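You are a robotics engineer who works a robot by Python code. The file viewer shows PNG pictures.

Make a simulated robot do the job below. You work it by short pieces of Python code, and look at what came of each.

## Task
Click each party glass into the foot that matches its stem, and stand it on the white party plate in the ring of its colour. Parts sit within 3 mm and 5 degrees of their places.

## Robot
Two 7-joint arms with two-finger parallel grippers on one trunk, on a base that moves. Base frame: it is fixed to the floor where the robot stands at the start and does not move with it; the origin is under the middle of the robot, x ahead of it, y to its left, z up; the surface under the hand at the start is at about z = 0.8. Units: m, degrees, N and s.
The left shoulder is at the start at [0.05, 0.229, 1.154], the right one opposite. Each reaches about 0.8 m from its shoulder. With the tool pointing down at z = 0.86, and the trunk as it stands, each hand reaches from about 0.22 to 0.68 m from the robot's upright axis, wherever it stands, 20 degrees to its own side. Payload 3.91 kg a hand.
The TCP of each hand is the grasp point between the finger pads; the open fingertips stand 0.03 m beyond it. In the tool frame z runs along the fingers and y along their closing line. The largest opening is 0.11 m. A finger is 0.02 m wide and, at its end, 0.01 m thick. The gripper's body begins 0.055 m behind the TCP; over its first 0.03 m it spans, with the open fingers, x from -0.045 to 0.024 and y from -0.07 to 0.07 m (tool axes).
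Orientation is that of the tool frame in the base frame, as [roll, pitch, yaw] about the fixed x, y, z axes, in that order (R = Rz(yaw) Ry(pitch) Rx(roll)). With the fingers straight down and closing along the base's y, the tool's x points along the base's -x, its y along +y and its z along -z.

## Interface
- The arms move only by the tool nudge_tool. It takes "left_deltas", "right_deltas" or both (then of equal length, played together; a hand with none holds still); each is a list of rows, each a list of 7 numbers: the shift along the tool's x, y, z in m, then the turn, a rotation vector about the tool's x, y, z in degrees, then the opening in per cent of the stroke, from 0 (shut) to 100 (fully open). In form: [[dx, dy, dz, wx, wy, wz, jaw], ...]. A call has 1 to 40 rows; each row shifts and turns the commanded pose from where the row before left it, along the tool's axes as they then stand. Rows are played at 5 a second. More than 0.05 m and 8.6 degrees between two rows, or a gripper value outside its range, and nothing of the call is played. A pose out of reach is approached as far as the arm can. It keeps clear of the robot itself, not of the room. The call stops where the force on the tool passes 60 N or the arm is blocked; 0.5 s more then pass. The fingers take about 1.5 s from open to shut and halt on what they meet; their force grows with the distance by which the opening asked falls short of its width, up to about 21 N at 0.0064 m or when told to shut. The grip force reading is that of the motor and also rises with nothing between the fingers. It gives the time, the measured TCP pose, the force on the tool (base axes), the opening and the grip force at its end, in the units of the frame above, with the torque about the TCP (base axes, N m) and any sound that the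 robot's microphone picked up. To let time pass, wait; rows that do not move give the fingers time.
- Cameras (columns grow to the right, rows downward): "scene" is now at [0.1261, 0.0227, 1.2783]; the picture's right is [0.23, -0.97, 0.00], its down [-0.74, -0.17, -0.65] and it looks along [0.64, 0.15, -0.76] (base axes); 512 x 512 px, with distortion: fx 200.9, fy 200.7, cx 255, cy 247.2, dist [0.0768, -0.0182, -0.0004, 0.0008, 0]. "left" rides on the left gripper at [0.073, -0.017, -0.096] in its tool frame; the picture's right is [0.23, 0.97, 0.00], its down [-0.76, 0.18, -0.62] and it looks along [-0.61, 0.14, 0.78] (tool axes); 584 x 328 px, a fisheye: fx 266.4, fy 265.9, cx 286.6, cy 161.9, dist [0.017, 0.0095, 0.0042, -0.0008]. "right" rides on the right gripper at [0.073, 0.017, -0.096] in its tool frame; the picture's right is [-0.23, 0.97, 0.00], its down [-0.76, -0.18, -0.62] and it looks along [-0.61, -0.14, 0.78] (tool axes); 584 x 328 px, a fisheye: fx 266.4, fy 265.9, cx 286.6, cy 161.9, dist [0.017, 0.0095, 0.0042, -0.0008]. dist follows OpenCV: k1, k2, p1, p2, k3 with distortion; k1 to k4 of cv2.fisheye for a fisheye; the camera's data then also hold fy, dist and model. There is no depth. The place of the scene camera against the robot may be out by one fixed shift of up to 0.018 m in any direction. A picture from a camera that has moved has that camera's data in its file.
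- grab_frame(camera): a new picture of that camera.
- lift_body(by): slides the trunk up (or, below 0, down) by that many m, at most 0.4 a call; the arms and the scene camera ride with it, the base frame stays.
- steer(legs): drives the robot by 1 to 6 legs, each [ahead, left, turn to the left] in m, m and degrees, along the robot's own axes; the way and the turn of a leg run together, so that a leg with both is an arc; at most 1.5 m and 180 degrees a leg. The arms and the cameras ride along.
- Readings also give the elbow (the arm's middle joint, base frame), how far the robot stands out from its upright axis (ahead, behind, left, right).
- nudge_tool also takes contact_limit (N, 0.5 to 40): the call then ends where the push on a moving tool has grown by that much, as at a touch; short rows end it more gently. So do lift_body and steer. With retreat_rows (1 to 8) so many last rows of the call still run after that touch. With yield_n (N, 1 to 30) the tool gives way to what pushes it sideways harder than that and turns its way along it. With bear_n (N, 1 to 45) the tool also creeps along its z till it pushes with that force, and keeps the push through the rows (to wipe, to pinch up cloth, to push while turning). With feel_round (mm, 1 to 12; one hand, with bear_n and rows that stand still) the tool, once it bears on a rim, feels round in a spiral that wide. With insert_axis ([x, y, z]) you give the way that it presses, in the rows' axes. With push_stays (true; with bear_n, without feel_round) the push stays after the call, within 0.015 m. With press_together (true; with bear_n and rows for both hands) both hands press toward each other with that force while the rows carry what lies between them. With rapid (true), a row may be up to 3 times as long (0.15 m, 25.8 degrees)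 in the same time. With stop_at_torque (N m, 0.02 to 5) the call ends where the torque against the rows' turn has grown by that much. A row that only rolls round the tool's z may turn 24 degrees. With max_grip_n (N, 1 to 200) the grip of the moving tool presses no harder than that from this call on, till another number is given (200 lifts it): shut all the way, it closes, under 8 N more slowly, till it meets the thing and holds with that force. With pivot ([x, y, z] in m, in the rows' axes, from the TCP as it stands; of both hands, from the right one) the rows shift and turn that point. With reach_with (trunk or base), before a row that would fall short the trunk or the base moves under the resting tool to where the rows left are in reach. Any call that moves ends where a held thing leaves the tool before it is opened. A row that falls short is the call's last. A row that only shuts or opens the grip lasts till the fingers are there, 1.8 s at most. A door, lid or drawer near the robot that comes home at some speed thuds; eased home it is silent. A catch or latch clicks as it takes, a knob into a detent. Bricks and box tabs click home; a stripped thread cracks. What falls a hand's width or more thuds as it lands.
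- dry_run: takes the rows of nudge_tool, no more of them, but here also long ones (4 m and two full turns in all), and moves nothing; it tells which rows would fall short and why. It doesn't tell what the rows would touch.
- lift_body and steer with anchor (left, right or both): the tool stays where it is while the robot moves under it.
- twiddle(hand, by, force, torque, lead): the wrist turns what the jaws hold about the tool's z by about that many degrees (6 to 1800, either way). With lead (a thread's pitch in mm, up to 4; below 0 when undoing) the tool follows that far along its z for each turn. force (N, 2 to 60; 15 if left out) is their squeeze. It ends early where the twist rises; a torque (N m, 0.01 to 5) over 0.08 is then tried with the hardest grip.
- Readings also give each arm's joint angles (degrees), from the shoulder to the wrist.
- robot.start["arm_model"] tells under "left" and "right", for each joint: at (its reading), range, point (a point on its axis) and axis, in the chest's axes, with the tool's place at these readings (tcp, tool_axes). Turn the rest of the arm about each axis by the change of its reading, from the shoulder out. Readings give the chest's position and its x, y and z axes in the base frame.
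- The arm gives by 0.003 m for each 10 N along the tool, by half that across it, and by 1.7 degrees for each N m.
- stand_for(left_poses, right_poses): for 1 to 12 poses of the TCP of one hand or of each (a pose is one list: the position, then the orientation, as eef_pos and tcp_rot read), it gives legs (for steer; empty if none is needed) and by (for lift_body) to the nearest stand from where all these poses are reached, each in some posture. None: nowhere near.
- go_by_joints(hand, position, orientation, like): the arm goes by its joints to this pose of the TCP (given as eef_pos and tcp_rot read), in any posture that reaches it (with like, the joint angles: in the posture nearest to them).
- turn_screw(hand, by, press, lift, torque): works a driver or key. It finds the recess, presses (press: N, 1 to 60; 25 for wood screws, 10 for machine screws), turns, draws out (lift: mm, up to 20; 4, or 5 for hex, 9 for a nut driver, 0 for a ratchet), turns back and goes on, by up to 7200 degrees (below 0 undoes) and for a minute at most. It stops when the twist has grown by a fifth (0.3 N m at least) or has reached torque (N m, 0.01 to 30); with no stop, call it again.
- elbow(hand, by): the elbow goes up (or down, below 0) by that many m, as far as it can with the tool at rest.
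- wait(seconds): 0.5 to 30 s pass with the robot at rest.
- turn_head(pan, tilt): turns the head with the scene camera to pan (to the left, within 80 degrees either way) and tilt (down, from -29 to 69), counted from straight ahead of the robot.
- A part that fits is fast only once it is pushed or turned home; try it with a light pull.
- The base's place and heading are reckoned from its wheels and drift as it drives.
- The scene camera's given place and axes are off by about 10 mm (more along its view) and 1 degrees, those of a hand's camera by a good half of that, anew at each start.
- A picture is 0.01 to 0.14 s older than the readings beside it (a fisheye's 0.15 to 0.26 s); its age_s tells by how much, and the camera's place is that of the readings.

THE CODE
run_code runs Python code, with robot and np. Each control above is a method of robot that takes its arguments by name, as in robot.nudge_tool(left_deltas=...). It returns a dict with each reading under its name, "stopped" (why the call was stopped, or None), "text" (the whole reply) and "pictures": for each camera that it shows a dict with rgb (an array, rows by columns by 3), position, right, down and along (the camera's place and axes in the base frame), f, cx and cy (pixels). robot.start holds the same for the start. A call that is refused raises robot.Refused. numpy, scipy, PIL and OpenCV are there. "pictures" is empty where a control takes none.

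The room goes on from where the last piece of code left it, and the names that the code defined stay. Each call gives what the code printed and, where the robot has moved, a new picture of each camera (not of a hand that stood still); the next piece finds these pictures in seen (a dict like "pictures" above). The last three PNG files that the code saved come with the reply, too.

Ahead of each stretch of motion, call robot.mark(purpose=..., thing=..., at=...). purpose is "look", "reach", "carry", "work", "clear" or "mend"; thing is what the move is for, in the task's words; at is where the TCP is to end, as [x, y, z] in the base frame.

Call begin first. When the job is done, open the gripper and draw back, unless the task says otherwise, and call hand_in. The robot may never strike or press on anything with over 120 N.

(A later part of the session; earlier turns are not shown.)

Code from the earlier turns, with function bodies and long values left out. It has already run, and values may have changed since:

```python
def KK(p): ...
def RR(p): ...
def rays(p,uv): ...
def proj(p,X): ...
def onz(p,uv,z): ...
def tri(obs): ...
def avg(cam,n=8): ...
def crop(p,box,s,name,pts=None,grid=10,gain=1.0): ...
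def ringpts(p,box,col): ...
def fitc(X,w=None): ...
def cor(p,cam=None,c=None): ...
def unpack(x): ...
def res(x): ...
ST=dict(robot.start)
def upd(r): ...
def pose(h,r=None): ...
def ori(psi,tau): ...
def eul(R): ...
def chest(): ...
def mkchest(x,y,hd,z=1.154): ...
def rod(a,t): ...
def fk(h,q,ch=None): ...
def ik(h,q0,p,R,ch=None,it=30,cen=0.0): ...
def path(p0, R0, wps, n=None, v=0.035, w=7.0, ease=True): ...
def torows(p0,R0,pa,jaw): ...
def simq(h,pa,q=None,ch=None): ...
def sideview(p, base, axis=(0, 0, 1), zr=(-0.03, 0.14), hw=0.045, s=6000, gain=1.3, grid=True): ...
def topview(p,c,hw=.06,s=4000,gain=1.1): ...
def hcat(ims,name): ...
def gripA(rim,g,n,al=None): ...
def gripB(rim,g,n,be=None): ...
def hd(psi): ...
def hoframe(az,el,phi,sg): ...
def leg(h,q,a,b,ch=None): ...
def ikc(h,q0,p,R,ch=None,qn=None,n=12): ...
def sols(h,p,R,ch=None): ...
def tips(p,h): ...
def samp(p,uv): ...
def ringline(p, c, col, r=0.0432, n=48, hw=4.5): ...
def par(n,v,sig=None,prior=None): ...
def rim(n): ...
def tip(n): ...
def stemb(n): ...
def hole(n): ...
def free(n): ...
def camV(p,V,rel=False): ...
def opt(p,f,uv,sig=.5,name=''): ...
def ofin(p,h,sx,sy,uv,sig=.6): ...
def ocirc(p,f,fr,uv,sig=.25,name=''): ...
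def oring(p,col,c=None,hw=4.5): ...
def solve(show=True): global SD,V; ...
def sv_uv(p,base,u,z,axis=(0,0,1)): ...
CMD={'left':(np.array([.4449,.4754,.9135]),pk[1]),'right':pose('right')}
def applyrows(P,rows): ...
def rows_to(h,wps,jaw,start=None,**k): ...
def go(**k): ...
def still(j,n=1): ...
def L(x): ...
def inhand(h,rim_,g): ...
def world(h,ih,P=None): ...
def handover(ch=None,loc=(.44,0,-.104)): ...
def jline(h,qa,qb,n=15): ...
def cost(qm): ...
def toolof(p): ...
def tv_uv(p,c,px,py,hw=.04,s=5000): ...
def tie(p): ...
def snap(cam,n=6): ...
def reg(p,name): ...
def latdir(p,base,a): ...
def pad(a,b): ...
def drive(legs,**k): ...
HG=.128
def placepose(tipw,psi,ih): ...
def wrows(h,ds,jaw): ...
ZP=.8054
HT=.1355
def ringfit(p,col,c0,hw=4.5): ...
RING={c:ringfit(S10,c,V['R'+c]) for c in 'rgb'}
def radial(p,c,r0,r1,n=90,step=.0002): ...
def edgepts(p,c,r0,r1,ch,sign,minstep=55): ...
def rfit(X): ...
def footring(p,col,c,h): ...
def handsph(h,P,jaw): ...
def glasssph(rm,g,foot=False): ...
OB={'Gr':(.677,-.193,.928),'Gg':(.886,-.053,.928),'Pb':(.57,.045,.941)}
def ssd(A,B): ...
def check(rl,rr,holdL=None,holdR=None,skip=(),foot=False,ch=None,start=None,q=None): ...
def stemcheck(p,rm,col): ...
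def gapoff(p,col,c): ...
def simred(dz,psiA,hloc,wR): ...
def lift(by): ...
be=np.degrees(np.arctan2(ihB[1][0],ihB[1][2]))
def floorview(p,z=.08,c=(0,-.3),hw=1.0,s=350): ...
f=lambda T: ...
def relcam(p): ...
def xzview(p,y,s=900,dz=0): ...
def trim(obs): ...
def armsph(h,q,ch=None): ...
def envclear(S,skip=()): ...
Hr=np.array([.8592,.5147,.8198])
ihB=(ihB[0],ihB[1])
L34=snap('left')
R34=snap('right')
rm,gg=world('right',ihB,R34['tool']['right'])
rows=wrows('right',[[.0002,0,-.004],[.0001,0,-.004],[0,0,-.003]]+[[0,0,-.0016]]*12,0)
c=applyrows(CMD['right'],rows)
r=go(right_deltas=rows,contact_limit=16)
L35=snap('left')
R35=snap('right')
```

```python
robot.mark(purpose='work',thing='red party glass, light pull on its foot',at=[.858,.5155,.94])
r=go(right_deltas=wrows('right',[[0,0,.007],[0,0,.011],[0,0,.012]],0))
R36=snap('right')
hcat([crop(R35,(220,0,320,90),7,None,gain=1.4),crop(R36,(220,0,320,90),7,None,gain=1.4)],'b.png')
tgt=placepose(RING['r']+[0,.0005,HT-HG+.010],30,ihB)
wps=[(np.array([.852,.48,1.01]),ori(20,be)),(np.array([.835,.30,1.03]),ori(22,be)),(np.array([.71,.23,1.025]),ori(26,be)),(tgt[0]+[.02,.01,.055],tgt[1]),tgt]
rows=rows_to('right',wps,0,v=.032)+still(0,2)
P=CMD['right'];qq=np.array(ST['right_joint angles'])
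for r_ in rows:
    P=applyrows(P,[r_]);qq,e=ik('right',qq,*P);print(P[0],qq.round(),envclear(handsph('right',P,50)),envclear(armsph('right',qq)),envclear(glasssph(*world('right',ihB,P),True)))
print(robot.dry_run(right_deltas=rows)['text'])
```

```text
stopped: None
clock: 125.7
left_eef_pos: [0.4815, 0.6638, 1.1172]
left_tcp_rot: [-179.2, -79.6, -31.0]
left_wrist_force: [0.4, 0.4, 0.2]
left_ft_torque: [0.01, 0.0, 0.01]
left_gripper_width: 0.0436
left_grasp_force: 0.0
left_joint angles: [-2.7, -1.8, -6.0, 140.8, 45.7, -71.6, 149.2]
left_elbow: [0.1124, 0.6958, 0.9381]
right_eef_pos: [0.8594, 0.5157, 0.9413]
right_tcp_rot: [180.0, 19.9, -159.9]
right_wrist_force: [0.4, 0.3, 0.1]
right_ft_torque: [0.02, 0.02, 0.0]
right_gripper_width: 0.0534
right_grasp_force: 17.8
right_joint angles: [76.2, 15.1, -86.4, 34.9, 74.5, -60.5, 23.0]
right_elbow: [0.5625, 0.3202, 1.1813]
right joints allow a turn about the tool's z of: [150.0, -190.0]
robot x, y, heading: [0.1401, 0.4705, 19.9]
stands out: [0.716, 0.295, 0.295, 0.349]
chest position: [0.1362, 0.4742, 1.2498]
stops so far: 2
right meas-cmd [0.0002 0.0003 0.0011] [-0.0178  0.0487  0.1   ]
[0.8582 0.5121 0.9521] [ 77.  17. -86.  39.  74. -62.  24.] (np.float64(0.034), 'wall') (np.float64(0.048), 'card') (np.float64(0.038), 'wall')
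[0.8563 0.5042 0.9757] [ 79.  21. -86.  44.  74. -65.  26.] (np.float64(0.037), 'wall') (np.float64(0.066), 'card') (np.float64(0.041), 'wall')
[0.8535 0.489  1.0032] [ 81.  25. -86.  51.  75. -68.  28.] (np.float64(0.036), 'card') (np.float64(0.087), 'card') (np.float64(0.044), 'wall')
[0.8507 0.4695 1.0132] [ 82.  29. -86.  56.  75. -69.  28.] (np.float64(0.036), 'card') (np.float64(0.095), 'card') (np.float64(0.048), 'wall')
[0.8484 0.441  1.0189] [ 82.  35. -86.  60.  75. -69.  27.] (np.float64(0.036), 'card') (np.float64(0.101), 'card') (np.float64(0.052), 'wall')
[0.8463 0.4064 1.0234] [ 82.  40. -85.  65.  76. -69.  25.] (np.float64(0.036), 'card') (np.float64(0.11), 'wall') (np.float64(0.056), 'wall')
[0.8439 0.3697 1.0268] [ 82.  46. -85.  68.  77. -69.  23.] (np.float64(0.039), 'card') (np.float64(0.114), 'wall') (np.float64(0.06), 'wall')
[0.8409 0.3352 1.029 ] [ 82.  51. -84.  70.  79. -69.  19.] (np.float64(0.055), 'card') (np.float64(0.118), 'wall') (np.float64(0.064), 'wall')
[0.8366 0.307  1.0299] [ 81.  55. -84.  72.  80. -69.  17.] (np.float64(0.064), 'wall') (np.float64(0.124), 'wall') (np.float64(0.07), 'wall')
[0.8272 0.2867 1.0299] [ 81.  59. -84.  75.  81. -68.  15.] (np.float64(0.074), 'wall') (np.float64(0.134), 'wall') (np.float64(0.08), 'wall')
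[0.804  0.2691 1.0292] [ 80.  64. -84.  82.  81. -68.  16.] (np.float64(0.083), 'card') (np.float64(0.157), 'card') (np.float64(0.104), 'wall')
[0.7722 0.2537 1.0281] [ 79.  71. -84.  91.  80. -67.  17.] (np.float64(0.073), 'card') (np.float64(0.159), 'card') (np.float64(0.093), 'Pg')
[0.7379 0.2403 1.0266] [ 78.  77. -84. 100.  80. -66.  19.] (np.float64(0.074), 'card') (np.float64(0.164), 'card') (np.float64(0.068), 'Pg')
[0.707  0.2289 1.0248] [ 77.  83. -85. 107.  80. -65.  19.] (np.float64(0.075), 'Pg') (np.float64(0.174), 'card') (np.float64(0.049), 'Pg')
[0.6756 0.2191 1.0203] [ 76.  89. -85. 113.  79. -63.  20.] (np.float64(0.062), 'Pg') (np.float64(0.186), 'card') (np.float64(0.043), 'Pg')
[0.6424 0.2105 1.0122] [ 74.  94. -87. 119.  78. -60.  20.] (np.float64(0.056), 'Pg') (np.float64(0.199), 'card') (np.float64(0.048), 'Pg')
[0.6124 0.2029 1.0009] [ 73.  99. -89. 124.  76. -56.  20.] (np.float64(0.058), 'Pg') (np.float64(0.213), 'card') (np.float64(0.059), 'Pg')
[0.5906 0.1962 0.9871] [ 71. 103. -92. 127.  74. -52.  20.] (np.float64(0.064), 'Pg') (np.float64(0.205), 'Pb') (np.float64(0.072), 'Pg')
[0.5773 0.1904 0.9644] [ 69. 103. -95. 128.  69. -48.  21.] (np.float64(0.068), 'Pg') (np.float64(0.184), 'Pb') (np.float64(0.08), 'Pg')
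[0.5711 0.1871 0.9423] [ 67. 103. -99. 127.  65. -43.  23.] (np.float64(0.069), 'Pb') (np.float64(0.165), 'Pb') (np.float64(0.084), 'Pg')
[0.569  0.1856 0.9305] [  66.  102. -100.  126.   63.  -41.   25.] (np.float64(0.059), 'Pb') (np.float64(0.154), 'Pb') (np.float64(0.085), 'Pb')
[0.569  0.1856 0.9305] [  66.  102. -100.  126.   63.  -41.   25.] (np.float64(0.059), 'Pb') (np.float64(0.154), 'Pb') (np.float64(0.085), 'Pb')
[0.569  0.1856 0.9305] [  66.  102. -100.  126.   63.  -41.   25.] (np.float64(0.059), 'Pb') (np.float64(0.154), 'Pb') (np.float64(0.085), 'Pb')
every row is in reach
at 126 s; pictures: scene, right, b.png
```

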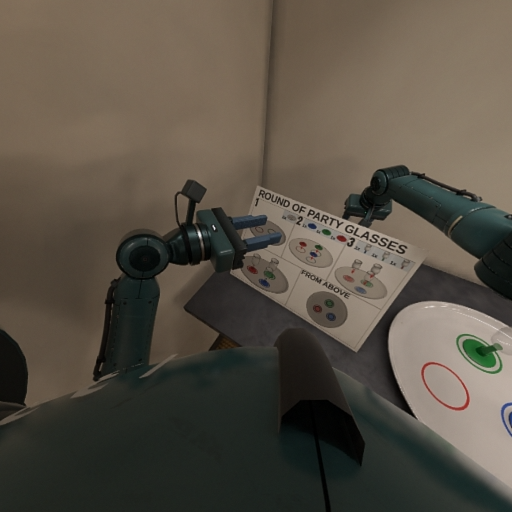

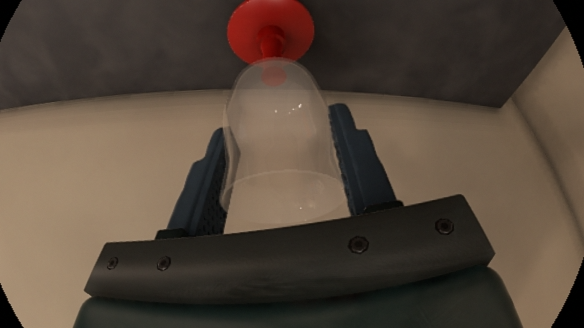

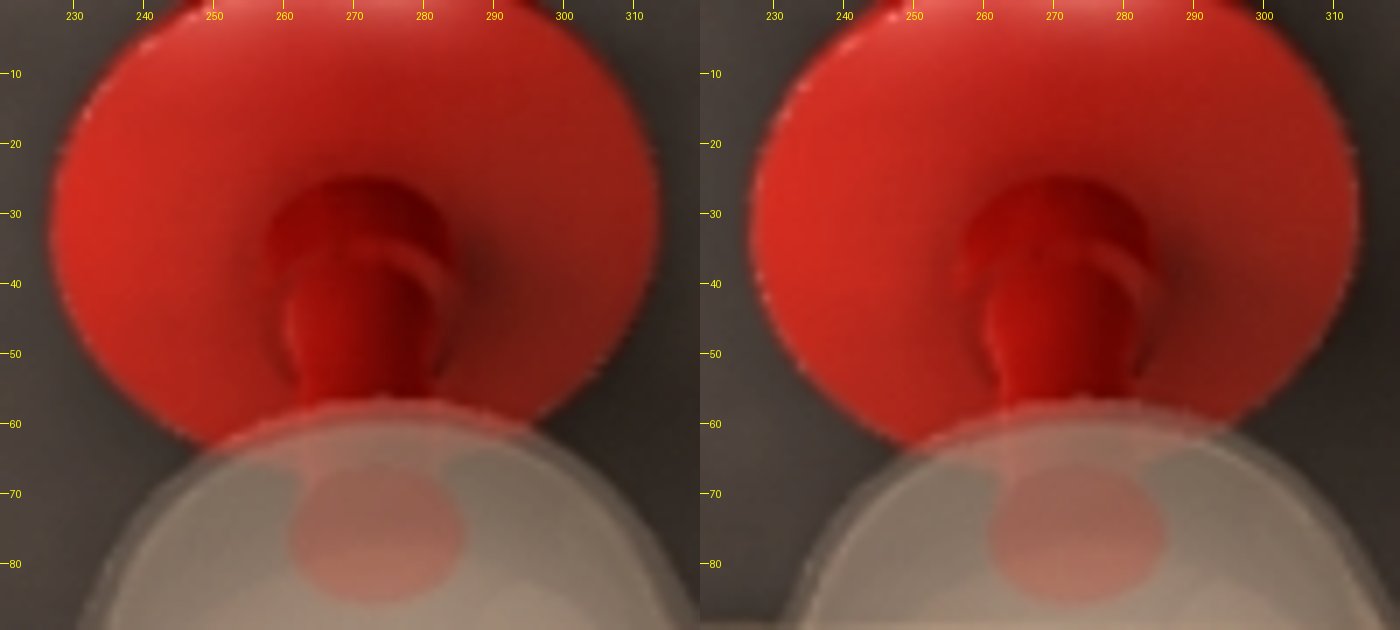

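```python
tgt=(tgt[0]+[0,0,.002],tgt[1]);wps[-1]=tgt
rows=rows_to('right',wps,0,v=.03)+still(0,2)
robot.mark(purpose='carry',thing='red party glass to the red ring',at=L(tgt[0]-[0,0,.008]))
go(right_deltas=rows)
S37=snap('scene');R37=snap('right');L37=snap('left')
hcat([topview(cor(p),RING['r'],hw=.06,s=4500) for p in(R37,S37,L37)],'a.png')
for h in(.006,.008,.01):
    footring(R37,'r',RING['r'],h)
    try: footring(S37,'r',RING['r'],h)
    except Exception as ex: print(ex)
```

```text
stopped: None
clock: 130.6
left_eef_pos: [0.4815, 0.6637, 1.117]
left_tcp_rot: [-179.1, -79.7, -30.9]
left_wrist_force: [0.5, -0.3, 0.5]
left_mean force: [-0.12, 0.21, 0.12]
left_ft_torque: [-0.05, -0.01, 0.0]
left_gripper_width: 0.0436
left_grasp_force: 0.0
left_joint angles: [-3.1, -1.8, -6.0, 140.6, 45.9, -71.2, 148.8]
left_elbow: [0.1144, 0.6992, 0.9431]
right_eef_pos: [0.5689, 0.1847, 0.9324]
right_tcp_rot: [-179.9, 19.8, -150.1]
right_wrist_force: [-0.2, 0.3, -1.0]
right_mean force: [-0.27, 0.04, -0.68]
right_ft_torque: [0.01, 0.01, 0.0]
right_gripper_width: 0.0533
right_grasp_force: 17.9
right_joint angles: [69.8, 101.5, -103.8, 125.8, 62.7, -42.4, 24.7]
right_elbow: [0.3267, -0.028, 1.2611]
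right joints allow a turn about the tool's z of: [150.0, -200.0]
robot x, y, heading: [0.1401, 0.4705, 19.9]
stands out: [0.434, 0.295, 0.295, 0.597]
chest position: [0.1362, 0.4724, 1.2532]
stops so far: 2
right meas-cmd [-0.0001 -0.0009 -0.0001] [-0.1573  0.0846 -0.134 ]
right ring (array([0.5672, 0.19  , 0.046 ]), np.float64(0.0001), np.int64(23)) (array([0.5672, 0.19  , 0.0413]), np.float64(7e-05), np.int64(32)) foot (array([0.5715, 0.1844, 0.0337]), np.float64(0.00011), np.int64(25)) foot-ring [ 0.0043 -0.0056]
scene ring (array([0.569 , 0.1856, 0.0461]), np.float64(0.00025), np.int64(34)) (array([0.5692, 0.1856, 0.0414]), np.float64(0.00028), np.int64(28)) foot (array([0.5477, 0.1459, 0.0739]), np.float64(8e-05), np.int64(8)) foot-ring [-0.0214 -0.0397]
right ring (array([0.5672, 0.19  , 0.046 ]), np.float64(0.0001), np.int64(23)) (array([0.5672, 0.19  , 0.0413]), np.float64(7e-05), np.int64(32)) foot (array([0.5711, 0.1836, 0.0338]), np.float64(0.00033), np.int64(28)) foot-ring [ 0.0039 -0.0065]
scene ring (array([0.569 , 0.1856, 0.0461]), np.float64(0.00025), np.int64(34)) (array([0.5692, 0.1856, 0.0414]), np.float64(0.00028), np.int64(28)) foot (array([65.6743, 75.5911, 99.5929]), np.float64(0.00012), np.int64(7)) foot-ring [65.1051 75.4055]
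right ring (array([0.5672, 0.19  , 0.046 ]), np.float64(0.0001), np.int64(23)) (array([0.5672, 0.19  , 0.0413]), np.float64(7e-05), np.int64(32)) foot (array([0.5695, 0.1825, 0.0341]), np.float64(0.00012), np.int64(32)) foot-ring [ 0.0023 -0.0075]
scene ring (array([0.569 , 0.1856, 0.0461]), np.float64(0.00025), np.int64(34)) (array([0.5692, 0.1856, 0.0414]), np.float64(0.00028), np.int64(28)) foot (array([19.8946, 22.2705, 29.3166]), np.float64(0.00014), np.int64(8)) foot-ring [19.3254 22.0848]
at 131 s; pictures: scene, right, a.png
```

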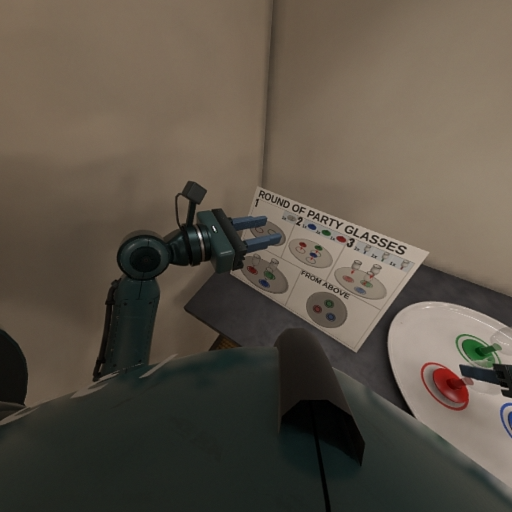

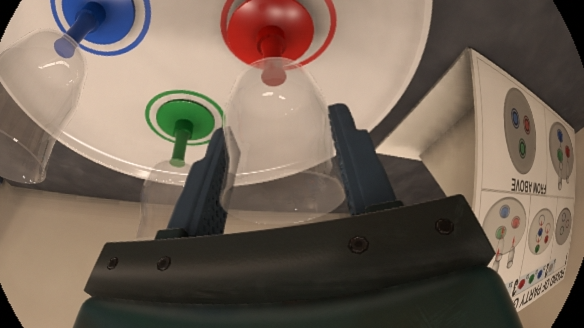

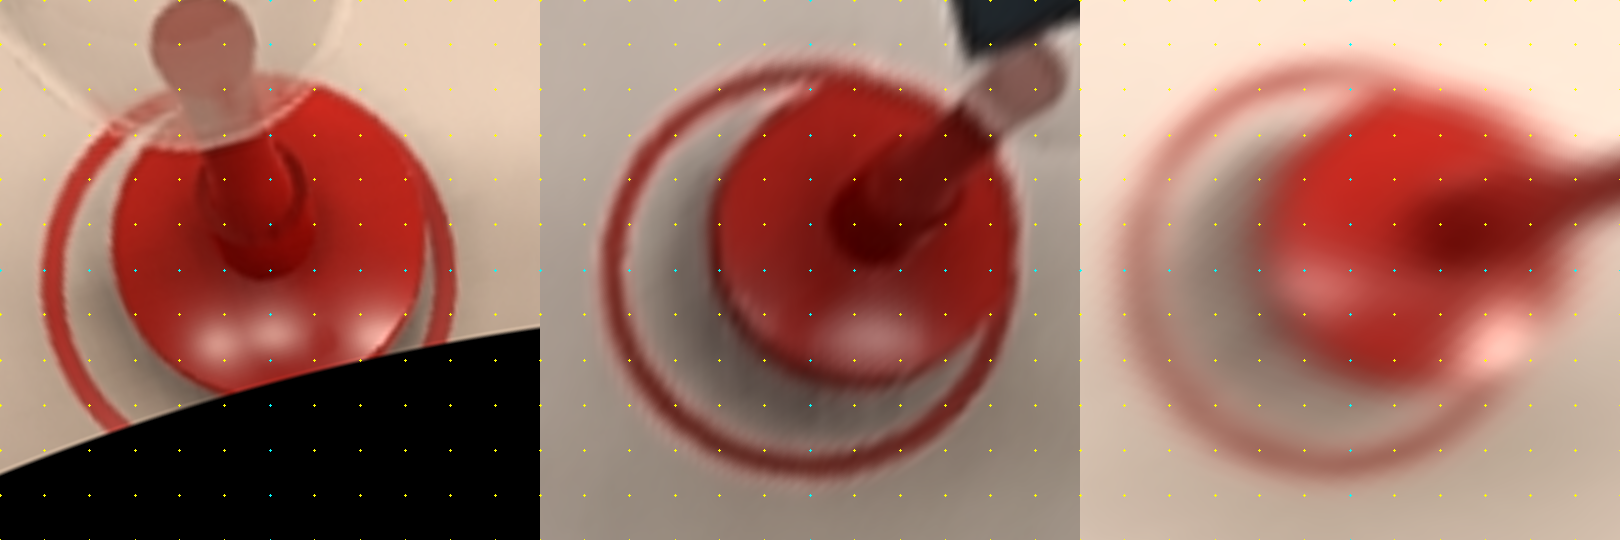

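```python
d=np.array([-.0034,.0065,-.0088])
robot.mark(purpose='carry',thing='red party glass to the red ring',at=L(CMD['right'][0]+d))
a=np.array([d[0],d[1],-.0045])/3
r=go(right_deltas=wrows('right',[a,a,a]+[[0,0,-.0013]]*5,0),contact_limit=4)
S38=snap('scene');R38=snap('right');L38=snap('left')
hcat([topview(cor(p),RING['r'],hw=.06,s=4500) for p in(R38,S38,L38)],'a.png')
footring(R38,'r',np.array([.5672,.19,ZP]),0);footring(S38,'r',RING['r'],0)
```

```text
stopped: stopped in row 8 (right hand): the force on the tool changed by as much as was asked; the commanded pose now lies on the row's line, as far along as the tool got
clock: 133.0
left_eef_pos: [0.4814, 0.6637, 1.117]
left_tcp_rot: [-179.4, -79.6, -30.8]
left_wrist_force: [-0.6, -0.8, 0.0]
left_ft_torque: [0.0, -0.01, 0.01]
left_gripper_width: 0.0436
left_grasp_force: 0.0
left_joint angles: [-3.1, -1.8, -6.0, 140.6, 45.9, -71.2, 148.8]
left_elbow: [0.1116, 0.6941, 0.9454]
right_eef_pos: [0.565, 0.1934, 0.9259]
right_tcp_rot: [-179.9, 19.8, -150.1]
right_wrist_force: [1.1, 0.3, 0.8]
right_ft_torque: [0.0, -0.01, 0.0]
right_gripper_width: 0.0533
right_grasp_force: 17.9
right_joint angles: [69.0, 100.0, -104.8, 126.2, 59.4, -41.7, 28.3]
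right_elbow: [0.3339, -0.0283, 1.2627]
right joints allow a turn about the tool's z of: [150.0, -200.0]
robot x, y, heading: [0.1401, 0.4705, 19.9]
stands out: [0.434, 0.295, 0.295, 0.599]
chest position: [0.1361, 0.4724, 1.2531]
stops so far: 2
stopped in row 8 (right hand): the force on the tool changed by as much as was asked; the commanded pose now lies on the row's line, as far along as the tool got
right meas-cmd [-0.0006  0.0013  0.0044] [-0.1573  0.0846 -0.134 ]
right ring (array([0.5669, 0.1902, 0.0463]), np.float64(9e-05), np.int64(45)) (array([0.5671, 0.1902, 0.0415]), np.float64(8e-05), np.int64(50)) foot (array([0.5671, 0.1927, 0.0335]), np.float64(0.00012), np.int64(51)) foot-ring [0.0001 0.0024]
scene ring (array([0.5691, 0.1855, 0.0461]), np.float64(0.0003), np.int64(34)) (array([0.5694, 0.1856, 0.0413]), np.float64(0.00033), np.int64(46)) foot (array([0.5692, 0.1874, 0.0333]), np.float64(0.00039), np.int64(42)) foot-ring [-0.      0.0018]
at 133 s; pictures: scene, right, a.png
```

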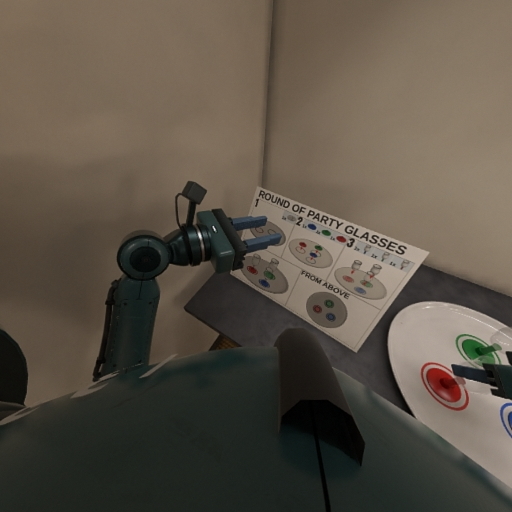

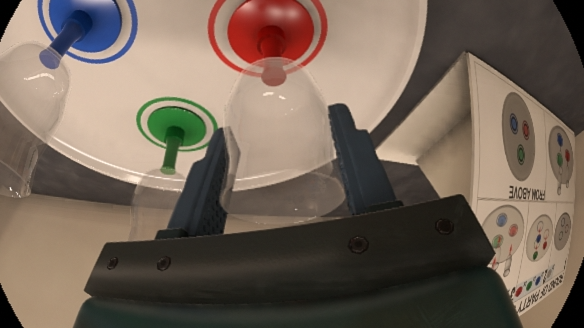

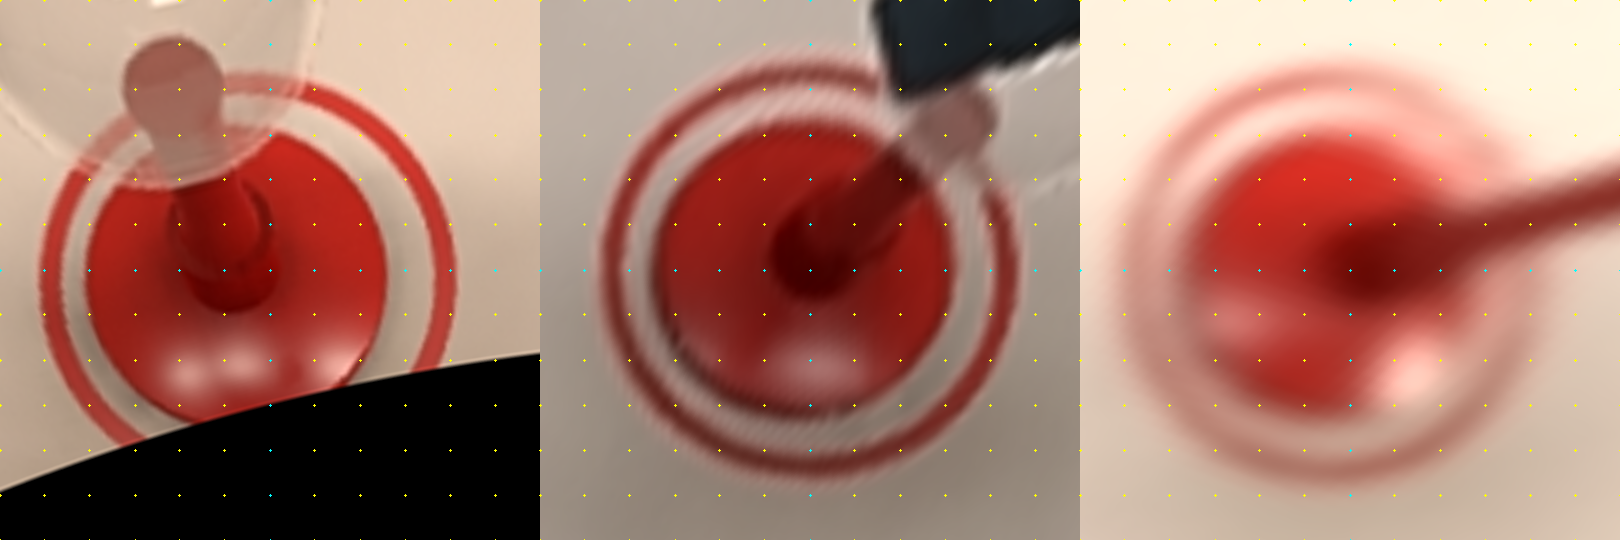

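```python
r=go(right_deltas=wrows('right',[[0,-.001,.0001],[0,-.001,0]],0)+still(0,2))
S39=snap('scene');R39=snap('right');L39=snap('left')
hcat([topview(cor(p),RING['r'],hw=.06,s=4500) for p in(R39,S39,L39)],'a.png')
footring(R39,'r',np.array([.5672,.19,ZP]),0);footring(S39,'r',RING['r'],0)
```

```text
stopped: None
clock: 133.8
left_eef_pos: [0.4815, 0.6637, 1.1171]
left_tcp_rot: [-179.3, -79.7, -30.8]
left_wrist_force: [-0.3, 0.2, -0.9]
left_mean force: [-0.13, 0.0, -0.27]
left_ft_torque: [-0.01, 0.0, 0.0]
left_gripper_width: 0.0436
left_grasp_force: 0.1
left_joint angles: [-3.0, -1.8, -6.0, 140.6, 45.9, -71.2, 148.8]
left_elbow: [0.1141, 0.6933, 0.942]
right_eef_pos: [0.5659, 0.1912, 0.9248]
right_tcp_rot: [-179.9, 19.8, -150.2]
right_wrist_force: [0.1, 0.2, 0.7]
right_mean force: [0.2, 0.72, 0.04]
right_ft_torque: [0.05, -0.03, -0.02]
right_gripper_width: 0.0533
right_grasp_force: 18.0
right_joint angles: [68.9, 100.3, -104.7, 126.0, 59.9, -41.5, 27.6]
right_elbow: [0.3336, -0.0247, 1.2605]
right joints allow a turn about the tool's z of: [150.0, -200.0]
robot x, y, heading: [0.1401, 0.4705, 19.9]
stands out: [0.434, 0.295, 0.295, 0.598]
chest position: [0.1362, 0.4724, 1.2532]
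stops so far: 2
right meas-cmd [ 0.0009 -0.0002 -0.0012] [ 0.  -0.  -0.1]
right ring (array([0.5677, 0.1903, 0.0464]), np.float64(0.00011), np.int64(47)) (array([0.5678, 0.1903, 0.0416]), np.float64(0.0001), np.int64(52)) foot (array([0.5681, 0.1905, 0.0335]), np.float64(0.00012), np.int64(50)) foot-ring [0.0004 0.0002]
scene ring (array([0.5691, 0.1855, 0.0461]), np.float64(0.00027), np.int64(32)) (array([0.5693, 0.1856, 0.0413]), np.float64(0.00034), np.int64(47)) foot (array([0.5692, 0.1852, 0.0334]), np.float64(0.00037), np.int64(35)) foot-ring [-0.     -0.0003]
at 134 s; pictures: scene, a.png
```

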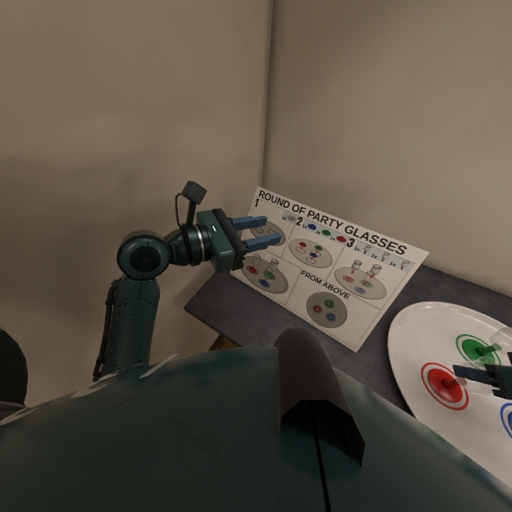

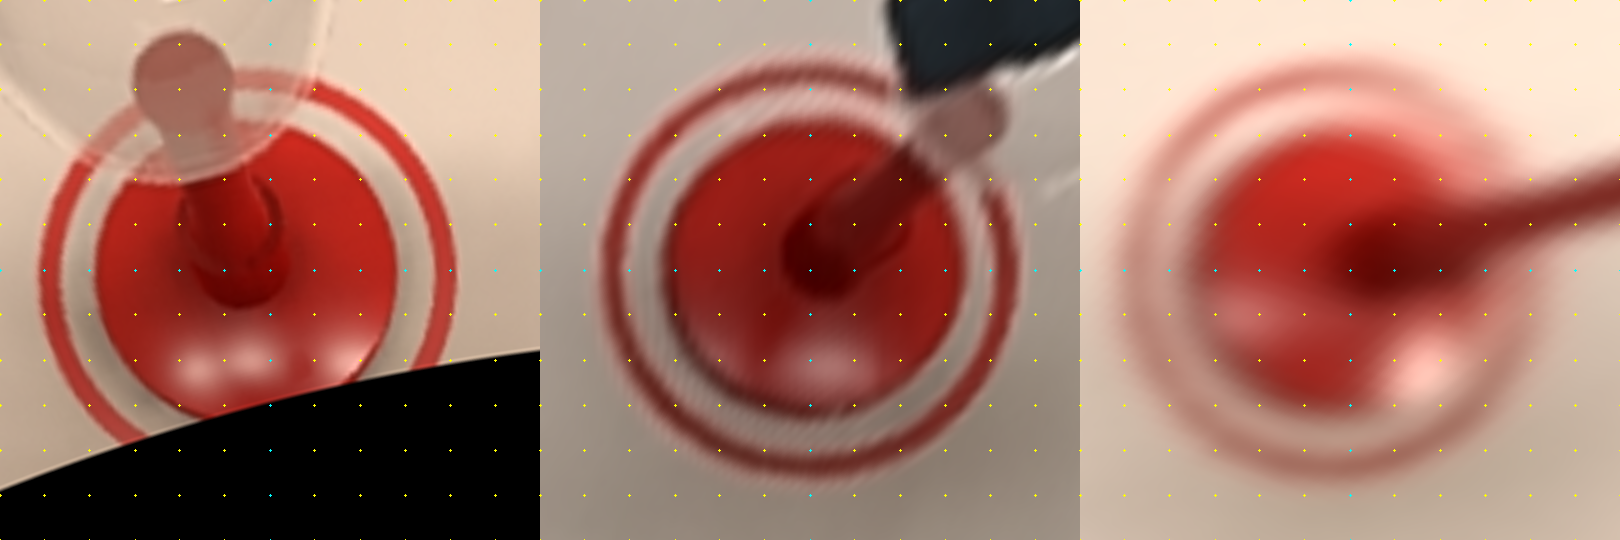

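```python
OB['Pr']=(.5637,.193,.941)
upR=(CMD['right'][0]+[-.006,-.004,.075],CMD['right'][1]);end=(np.array([.535,.15,1.085]),ori(25,4))
rows=still(82,1)+rows_to('right',[upR,end],82,v=.028)+still(82,1)
P=CMD['right'];o=[]
for r_ in rows:
    P=applyrows(P,[r_]);o.append(envclear(handsph('right',P,82)))
print(o)
t=robot.dry_run(right_deltas=rows)['text'];print(t)
if 'every' in t:
    robot.mark(purpose='clear',thing='red party glass',at=L(end[0]))
    go(right_deltas=rows)
    S40=snap('scene',10);R40=snap('right',10);L40=snap('left',10)
    hcat([topview(cor(R40),RING[c],hw=.06,s=4500) for c in 'rgb'],'a.png')
    hcat([sideview(cor(L40),RING[c]+[0,.004,0],zr=(-.03,.16),s=4000) for c in 'rgb']+[sideview(cor(S40),RING['r'],zr=(-.03,.16),s=4000)],'b.png')
    for c in 'rgb':
        for p in(R40,S40):
            try: print(c);footring(p,c,RING[c]+([-.001,.003,0] if p is R40 else 0),0)
            except Exception as ex: print('n/a')
```

```text
[(np.float64(0.003), 'Pr'), (np.float64(0.003), 'Pr'), (np.float64(0.003), 'Pr'), (np.float64(0.008), 'Pr'), (np.float64(0.028), 'Pr'), (np.float64(0.05), 'Pr'), (np.float64(0.072), 'Pr'), (np.float64(0.092), 'Pr'), (np.float64(0.106), 'Pr'), (np.float64(0.113), 'Pr'), (np.float64(0.113), 'Pr')]
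every row is in reach
stopped: None
clock: 136.9
left_eef_pos: [0.4815, 0.6637, 1.117]
left_tcp_rot: [-179.2, -79.5, -30.8]
left_wrist_force: [0.6, 0.8, 0.3]
left_ft_torque: [0.0, 0.01, 0.0]
left_gripper_width: 0.0436
left_grasp_force: 0.1
left_joint angles: [-3.4, -1.7, -5.9, 140.5, 46.0, -70.9, 148.4]
left_elbow: [0.1089, 0.6959, 0.9441]
right_eef_pos: [0.5339, 0.1497, 1.0828]
right_tcp_rot: [179.7, 4.4, -154.9]
right_wrist_force: [0.1, 0.3, 0.2]
right_ft_torque: [0.01, 0.0, -0.01]
right_gripper_width: 0.0905
right_grasp_force: 0.0
right_joint angles: [78.1, 111.3, -77.2, 130.3, 93.5, -84.1, 14.4]
right_elbow: [0.2758, -0.0335, 1.2787]
right joints allow a turn about the tool's z of: [150.0, -180.0]
robot x, y, heading: [0.1401, 0.4705, 19.9]
stands out: [0.434, 0.295, 0.295, 0.584]
chest position: [0.1354, 0.4728, 1.2553]
stops so far: 2
right meas-cmd [-0.0011 -0.0003 -0.0022] [ 0.4404 -0.2357  0.122 ]
r
right ring (array([0.5658, 0.1898, 0.046 ]), np.float64(0.00023), np.int64(34)) (array([0.5657, 0.1897, 0.0412]), np.float64(0.00018), np.int64(51)) foot (array([0.5657, 0.1897, 0.0329]), np.float64(0.0002), np.int64(52)) foot-ring [-0.0001 -0.0001]
r
scene ring (array([0.5692, 0.1855, 0.0461]), np.float64(0.00023), np.int64(36)) (array([0.5693, 0.1855, 0.0413]), np.float64(0.00029), np.int64(60)) foot (array([0.5692, 0.1854, 0.0332]), np.float64(0.0003), np.int64(47)) foot-ring [-0.0001 -0.0001]
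g
right ring (array([0.696 , 0.1196, 0.0459]), np.float64(0.00025), np.int64(72)) (array([0.6958, 0.1196, 0.0412]), np.float64(0.0002), np.int64(73)) foot (array([0.6955, 0.1198, 0.033 ]), np.float64(0.00028), np.int64(52)) foot-ring [-0.0004  0.0002]
g
scene ring (array([0.6995, 0.1159, 0.0462]), np.float64(0.00026), np.int64(30)) (array([0.6996, 0.116 , 0.0412]), np.float64(0.00026), np.int64(37)) foot (array([0.6982, 0.1163, 0.0334]), np.float64(0.00032), np.int64(25)) foot-ring [-0.0014  0.0004]
b
right ring (array([0.5702, 0.042 , 0.046 ]), np.float64(0.00018), np.int64(61)) (array([0.5703, 0.0421, 0.0412]), np.float64(0.00015), np.int64(62)) foot (array([0.5697, 0.0416, 0.0331]), np.float64(0.00028), np.int64(43)) foot-ring [-0.0006 -0.0004]
b
scene ring (array([0.574 , 0.0374, 0.0461]), np.float64(0.0003), np.int64(24)) (array([0.5742, 0.0385, 0.0404]), np.float64(0.00026), np.int64(22)) foot (array([0.5734, 0.0399, 0.031 ]), np.float64(0.00023), np.int64(12)) foot-ring [-0.0007  0.002 ]
at 137 s; pictures: scene, right, a.png, b.png
```

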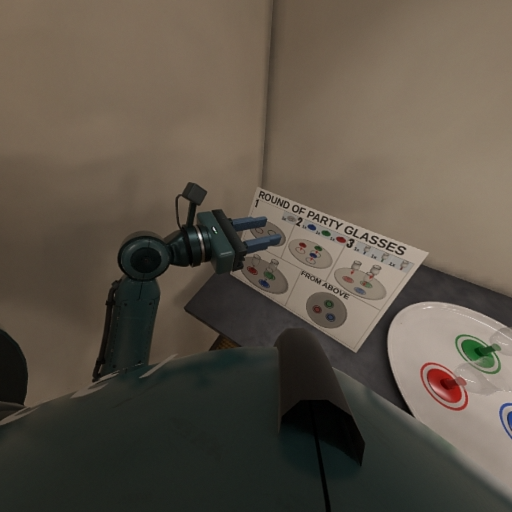

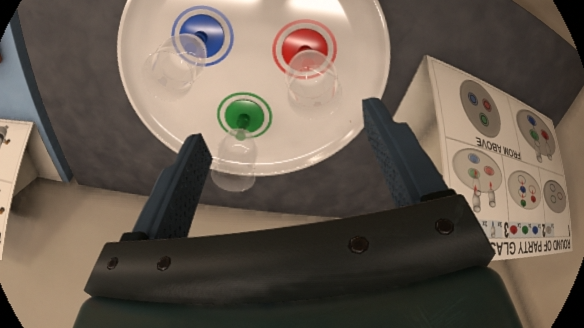

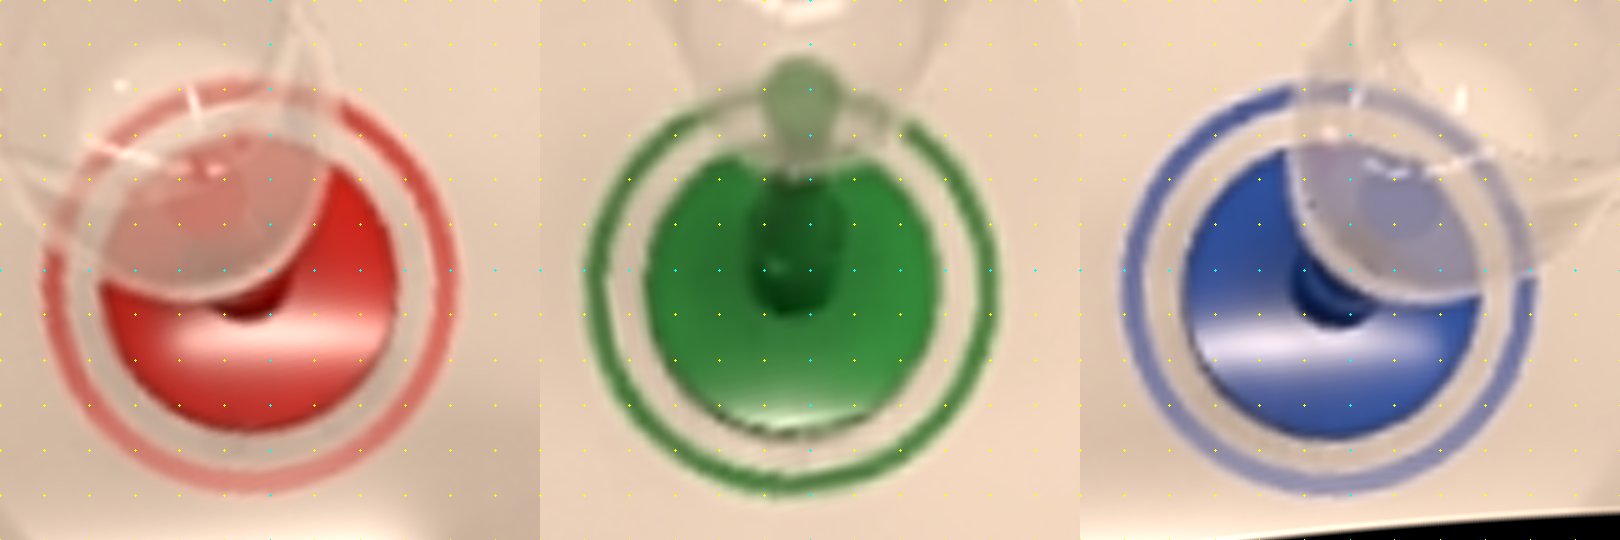

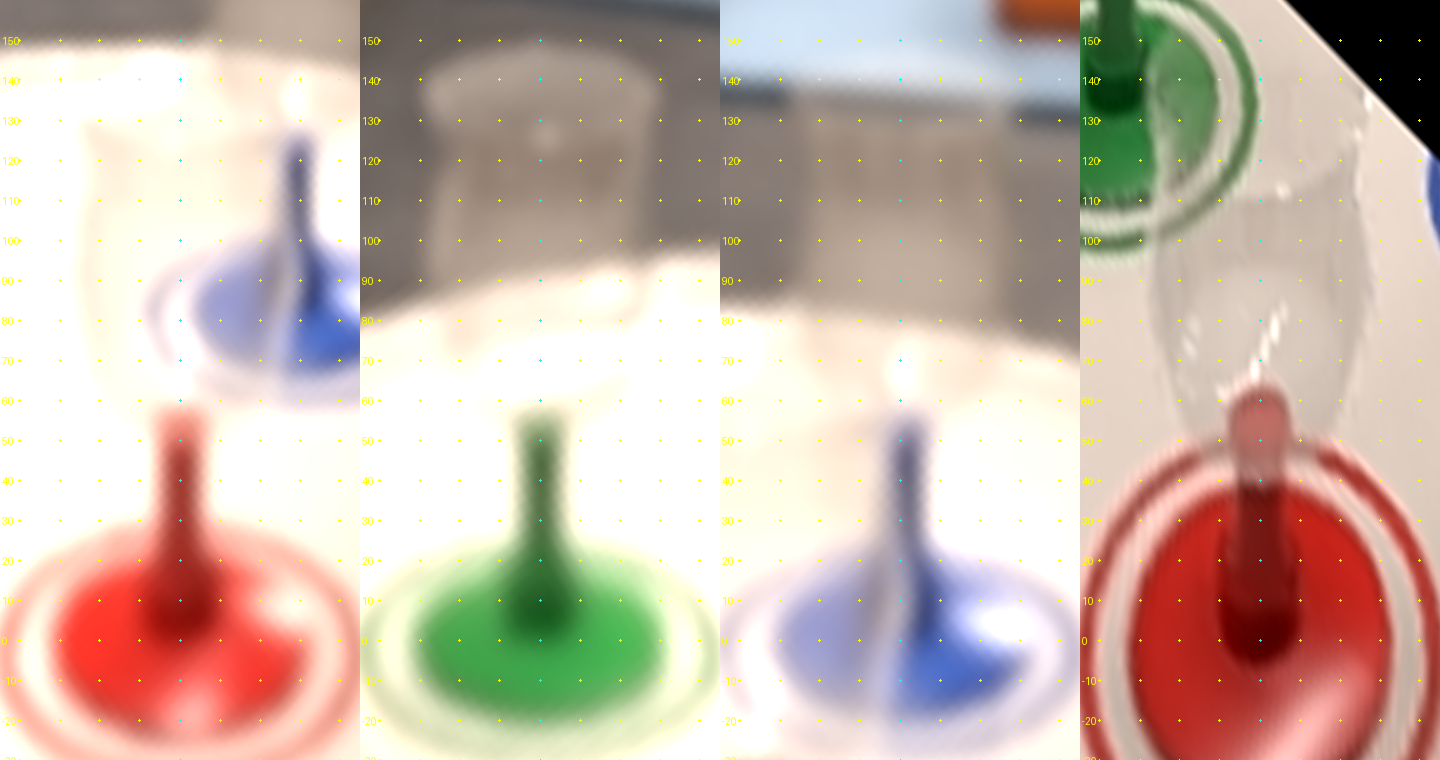

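Request:
hand_in()

```text
Handed in.
```

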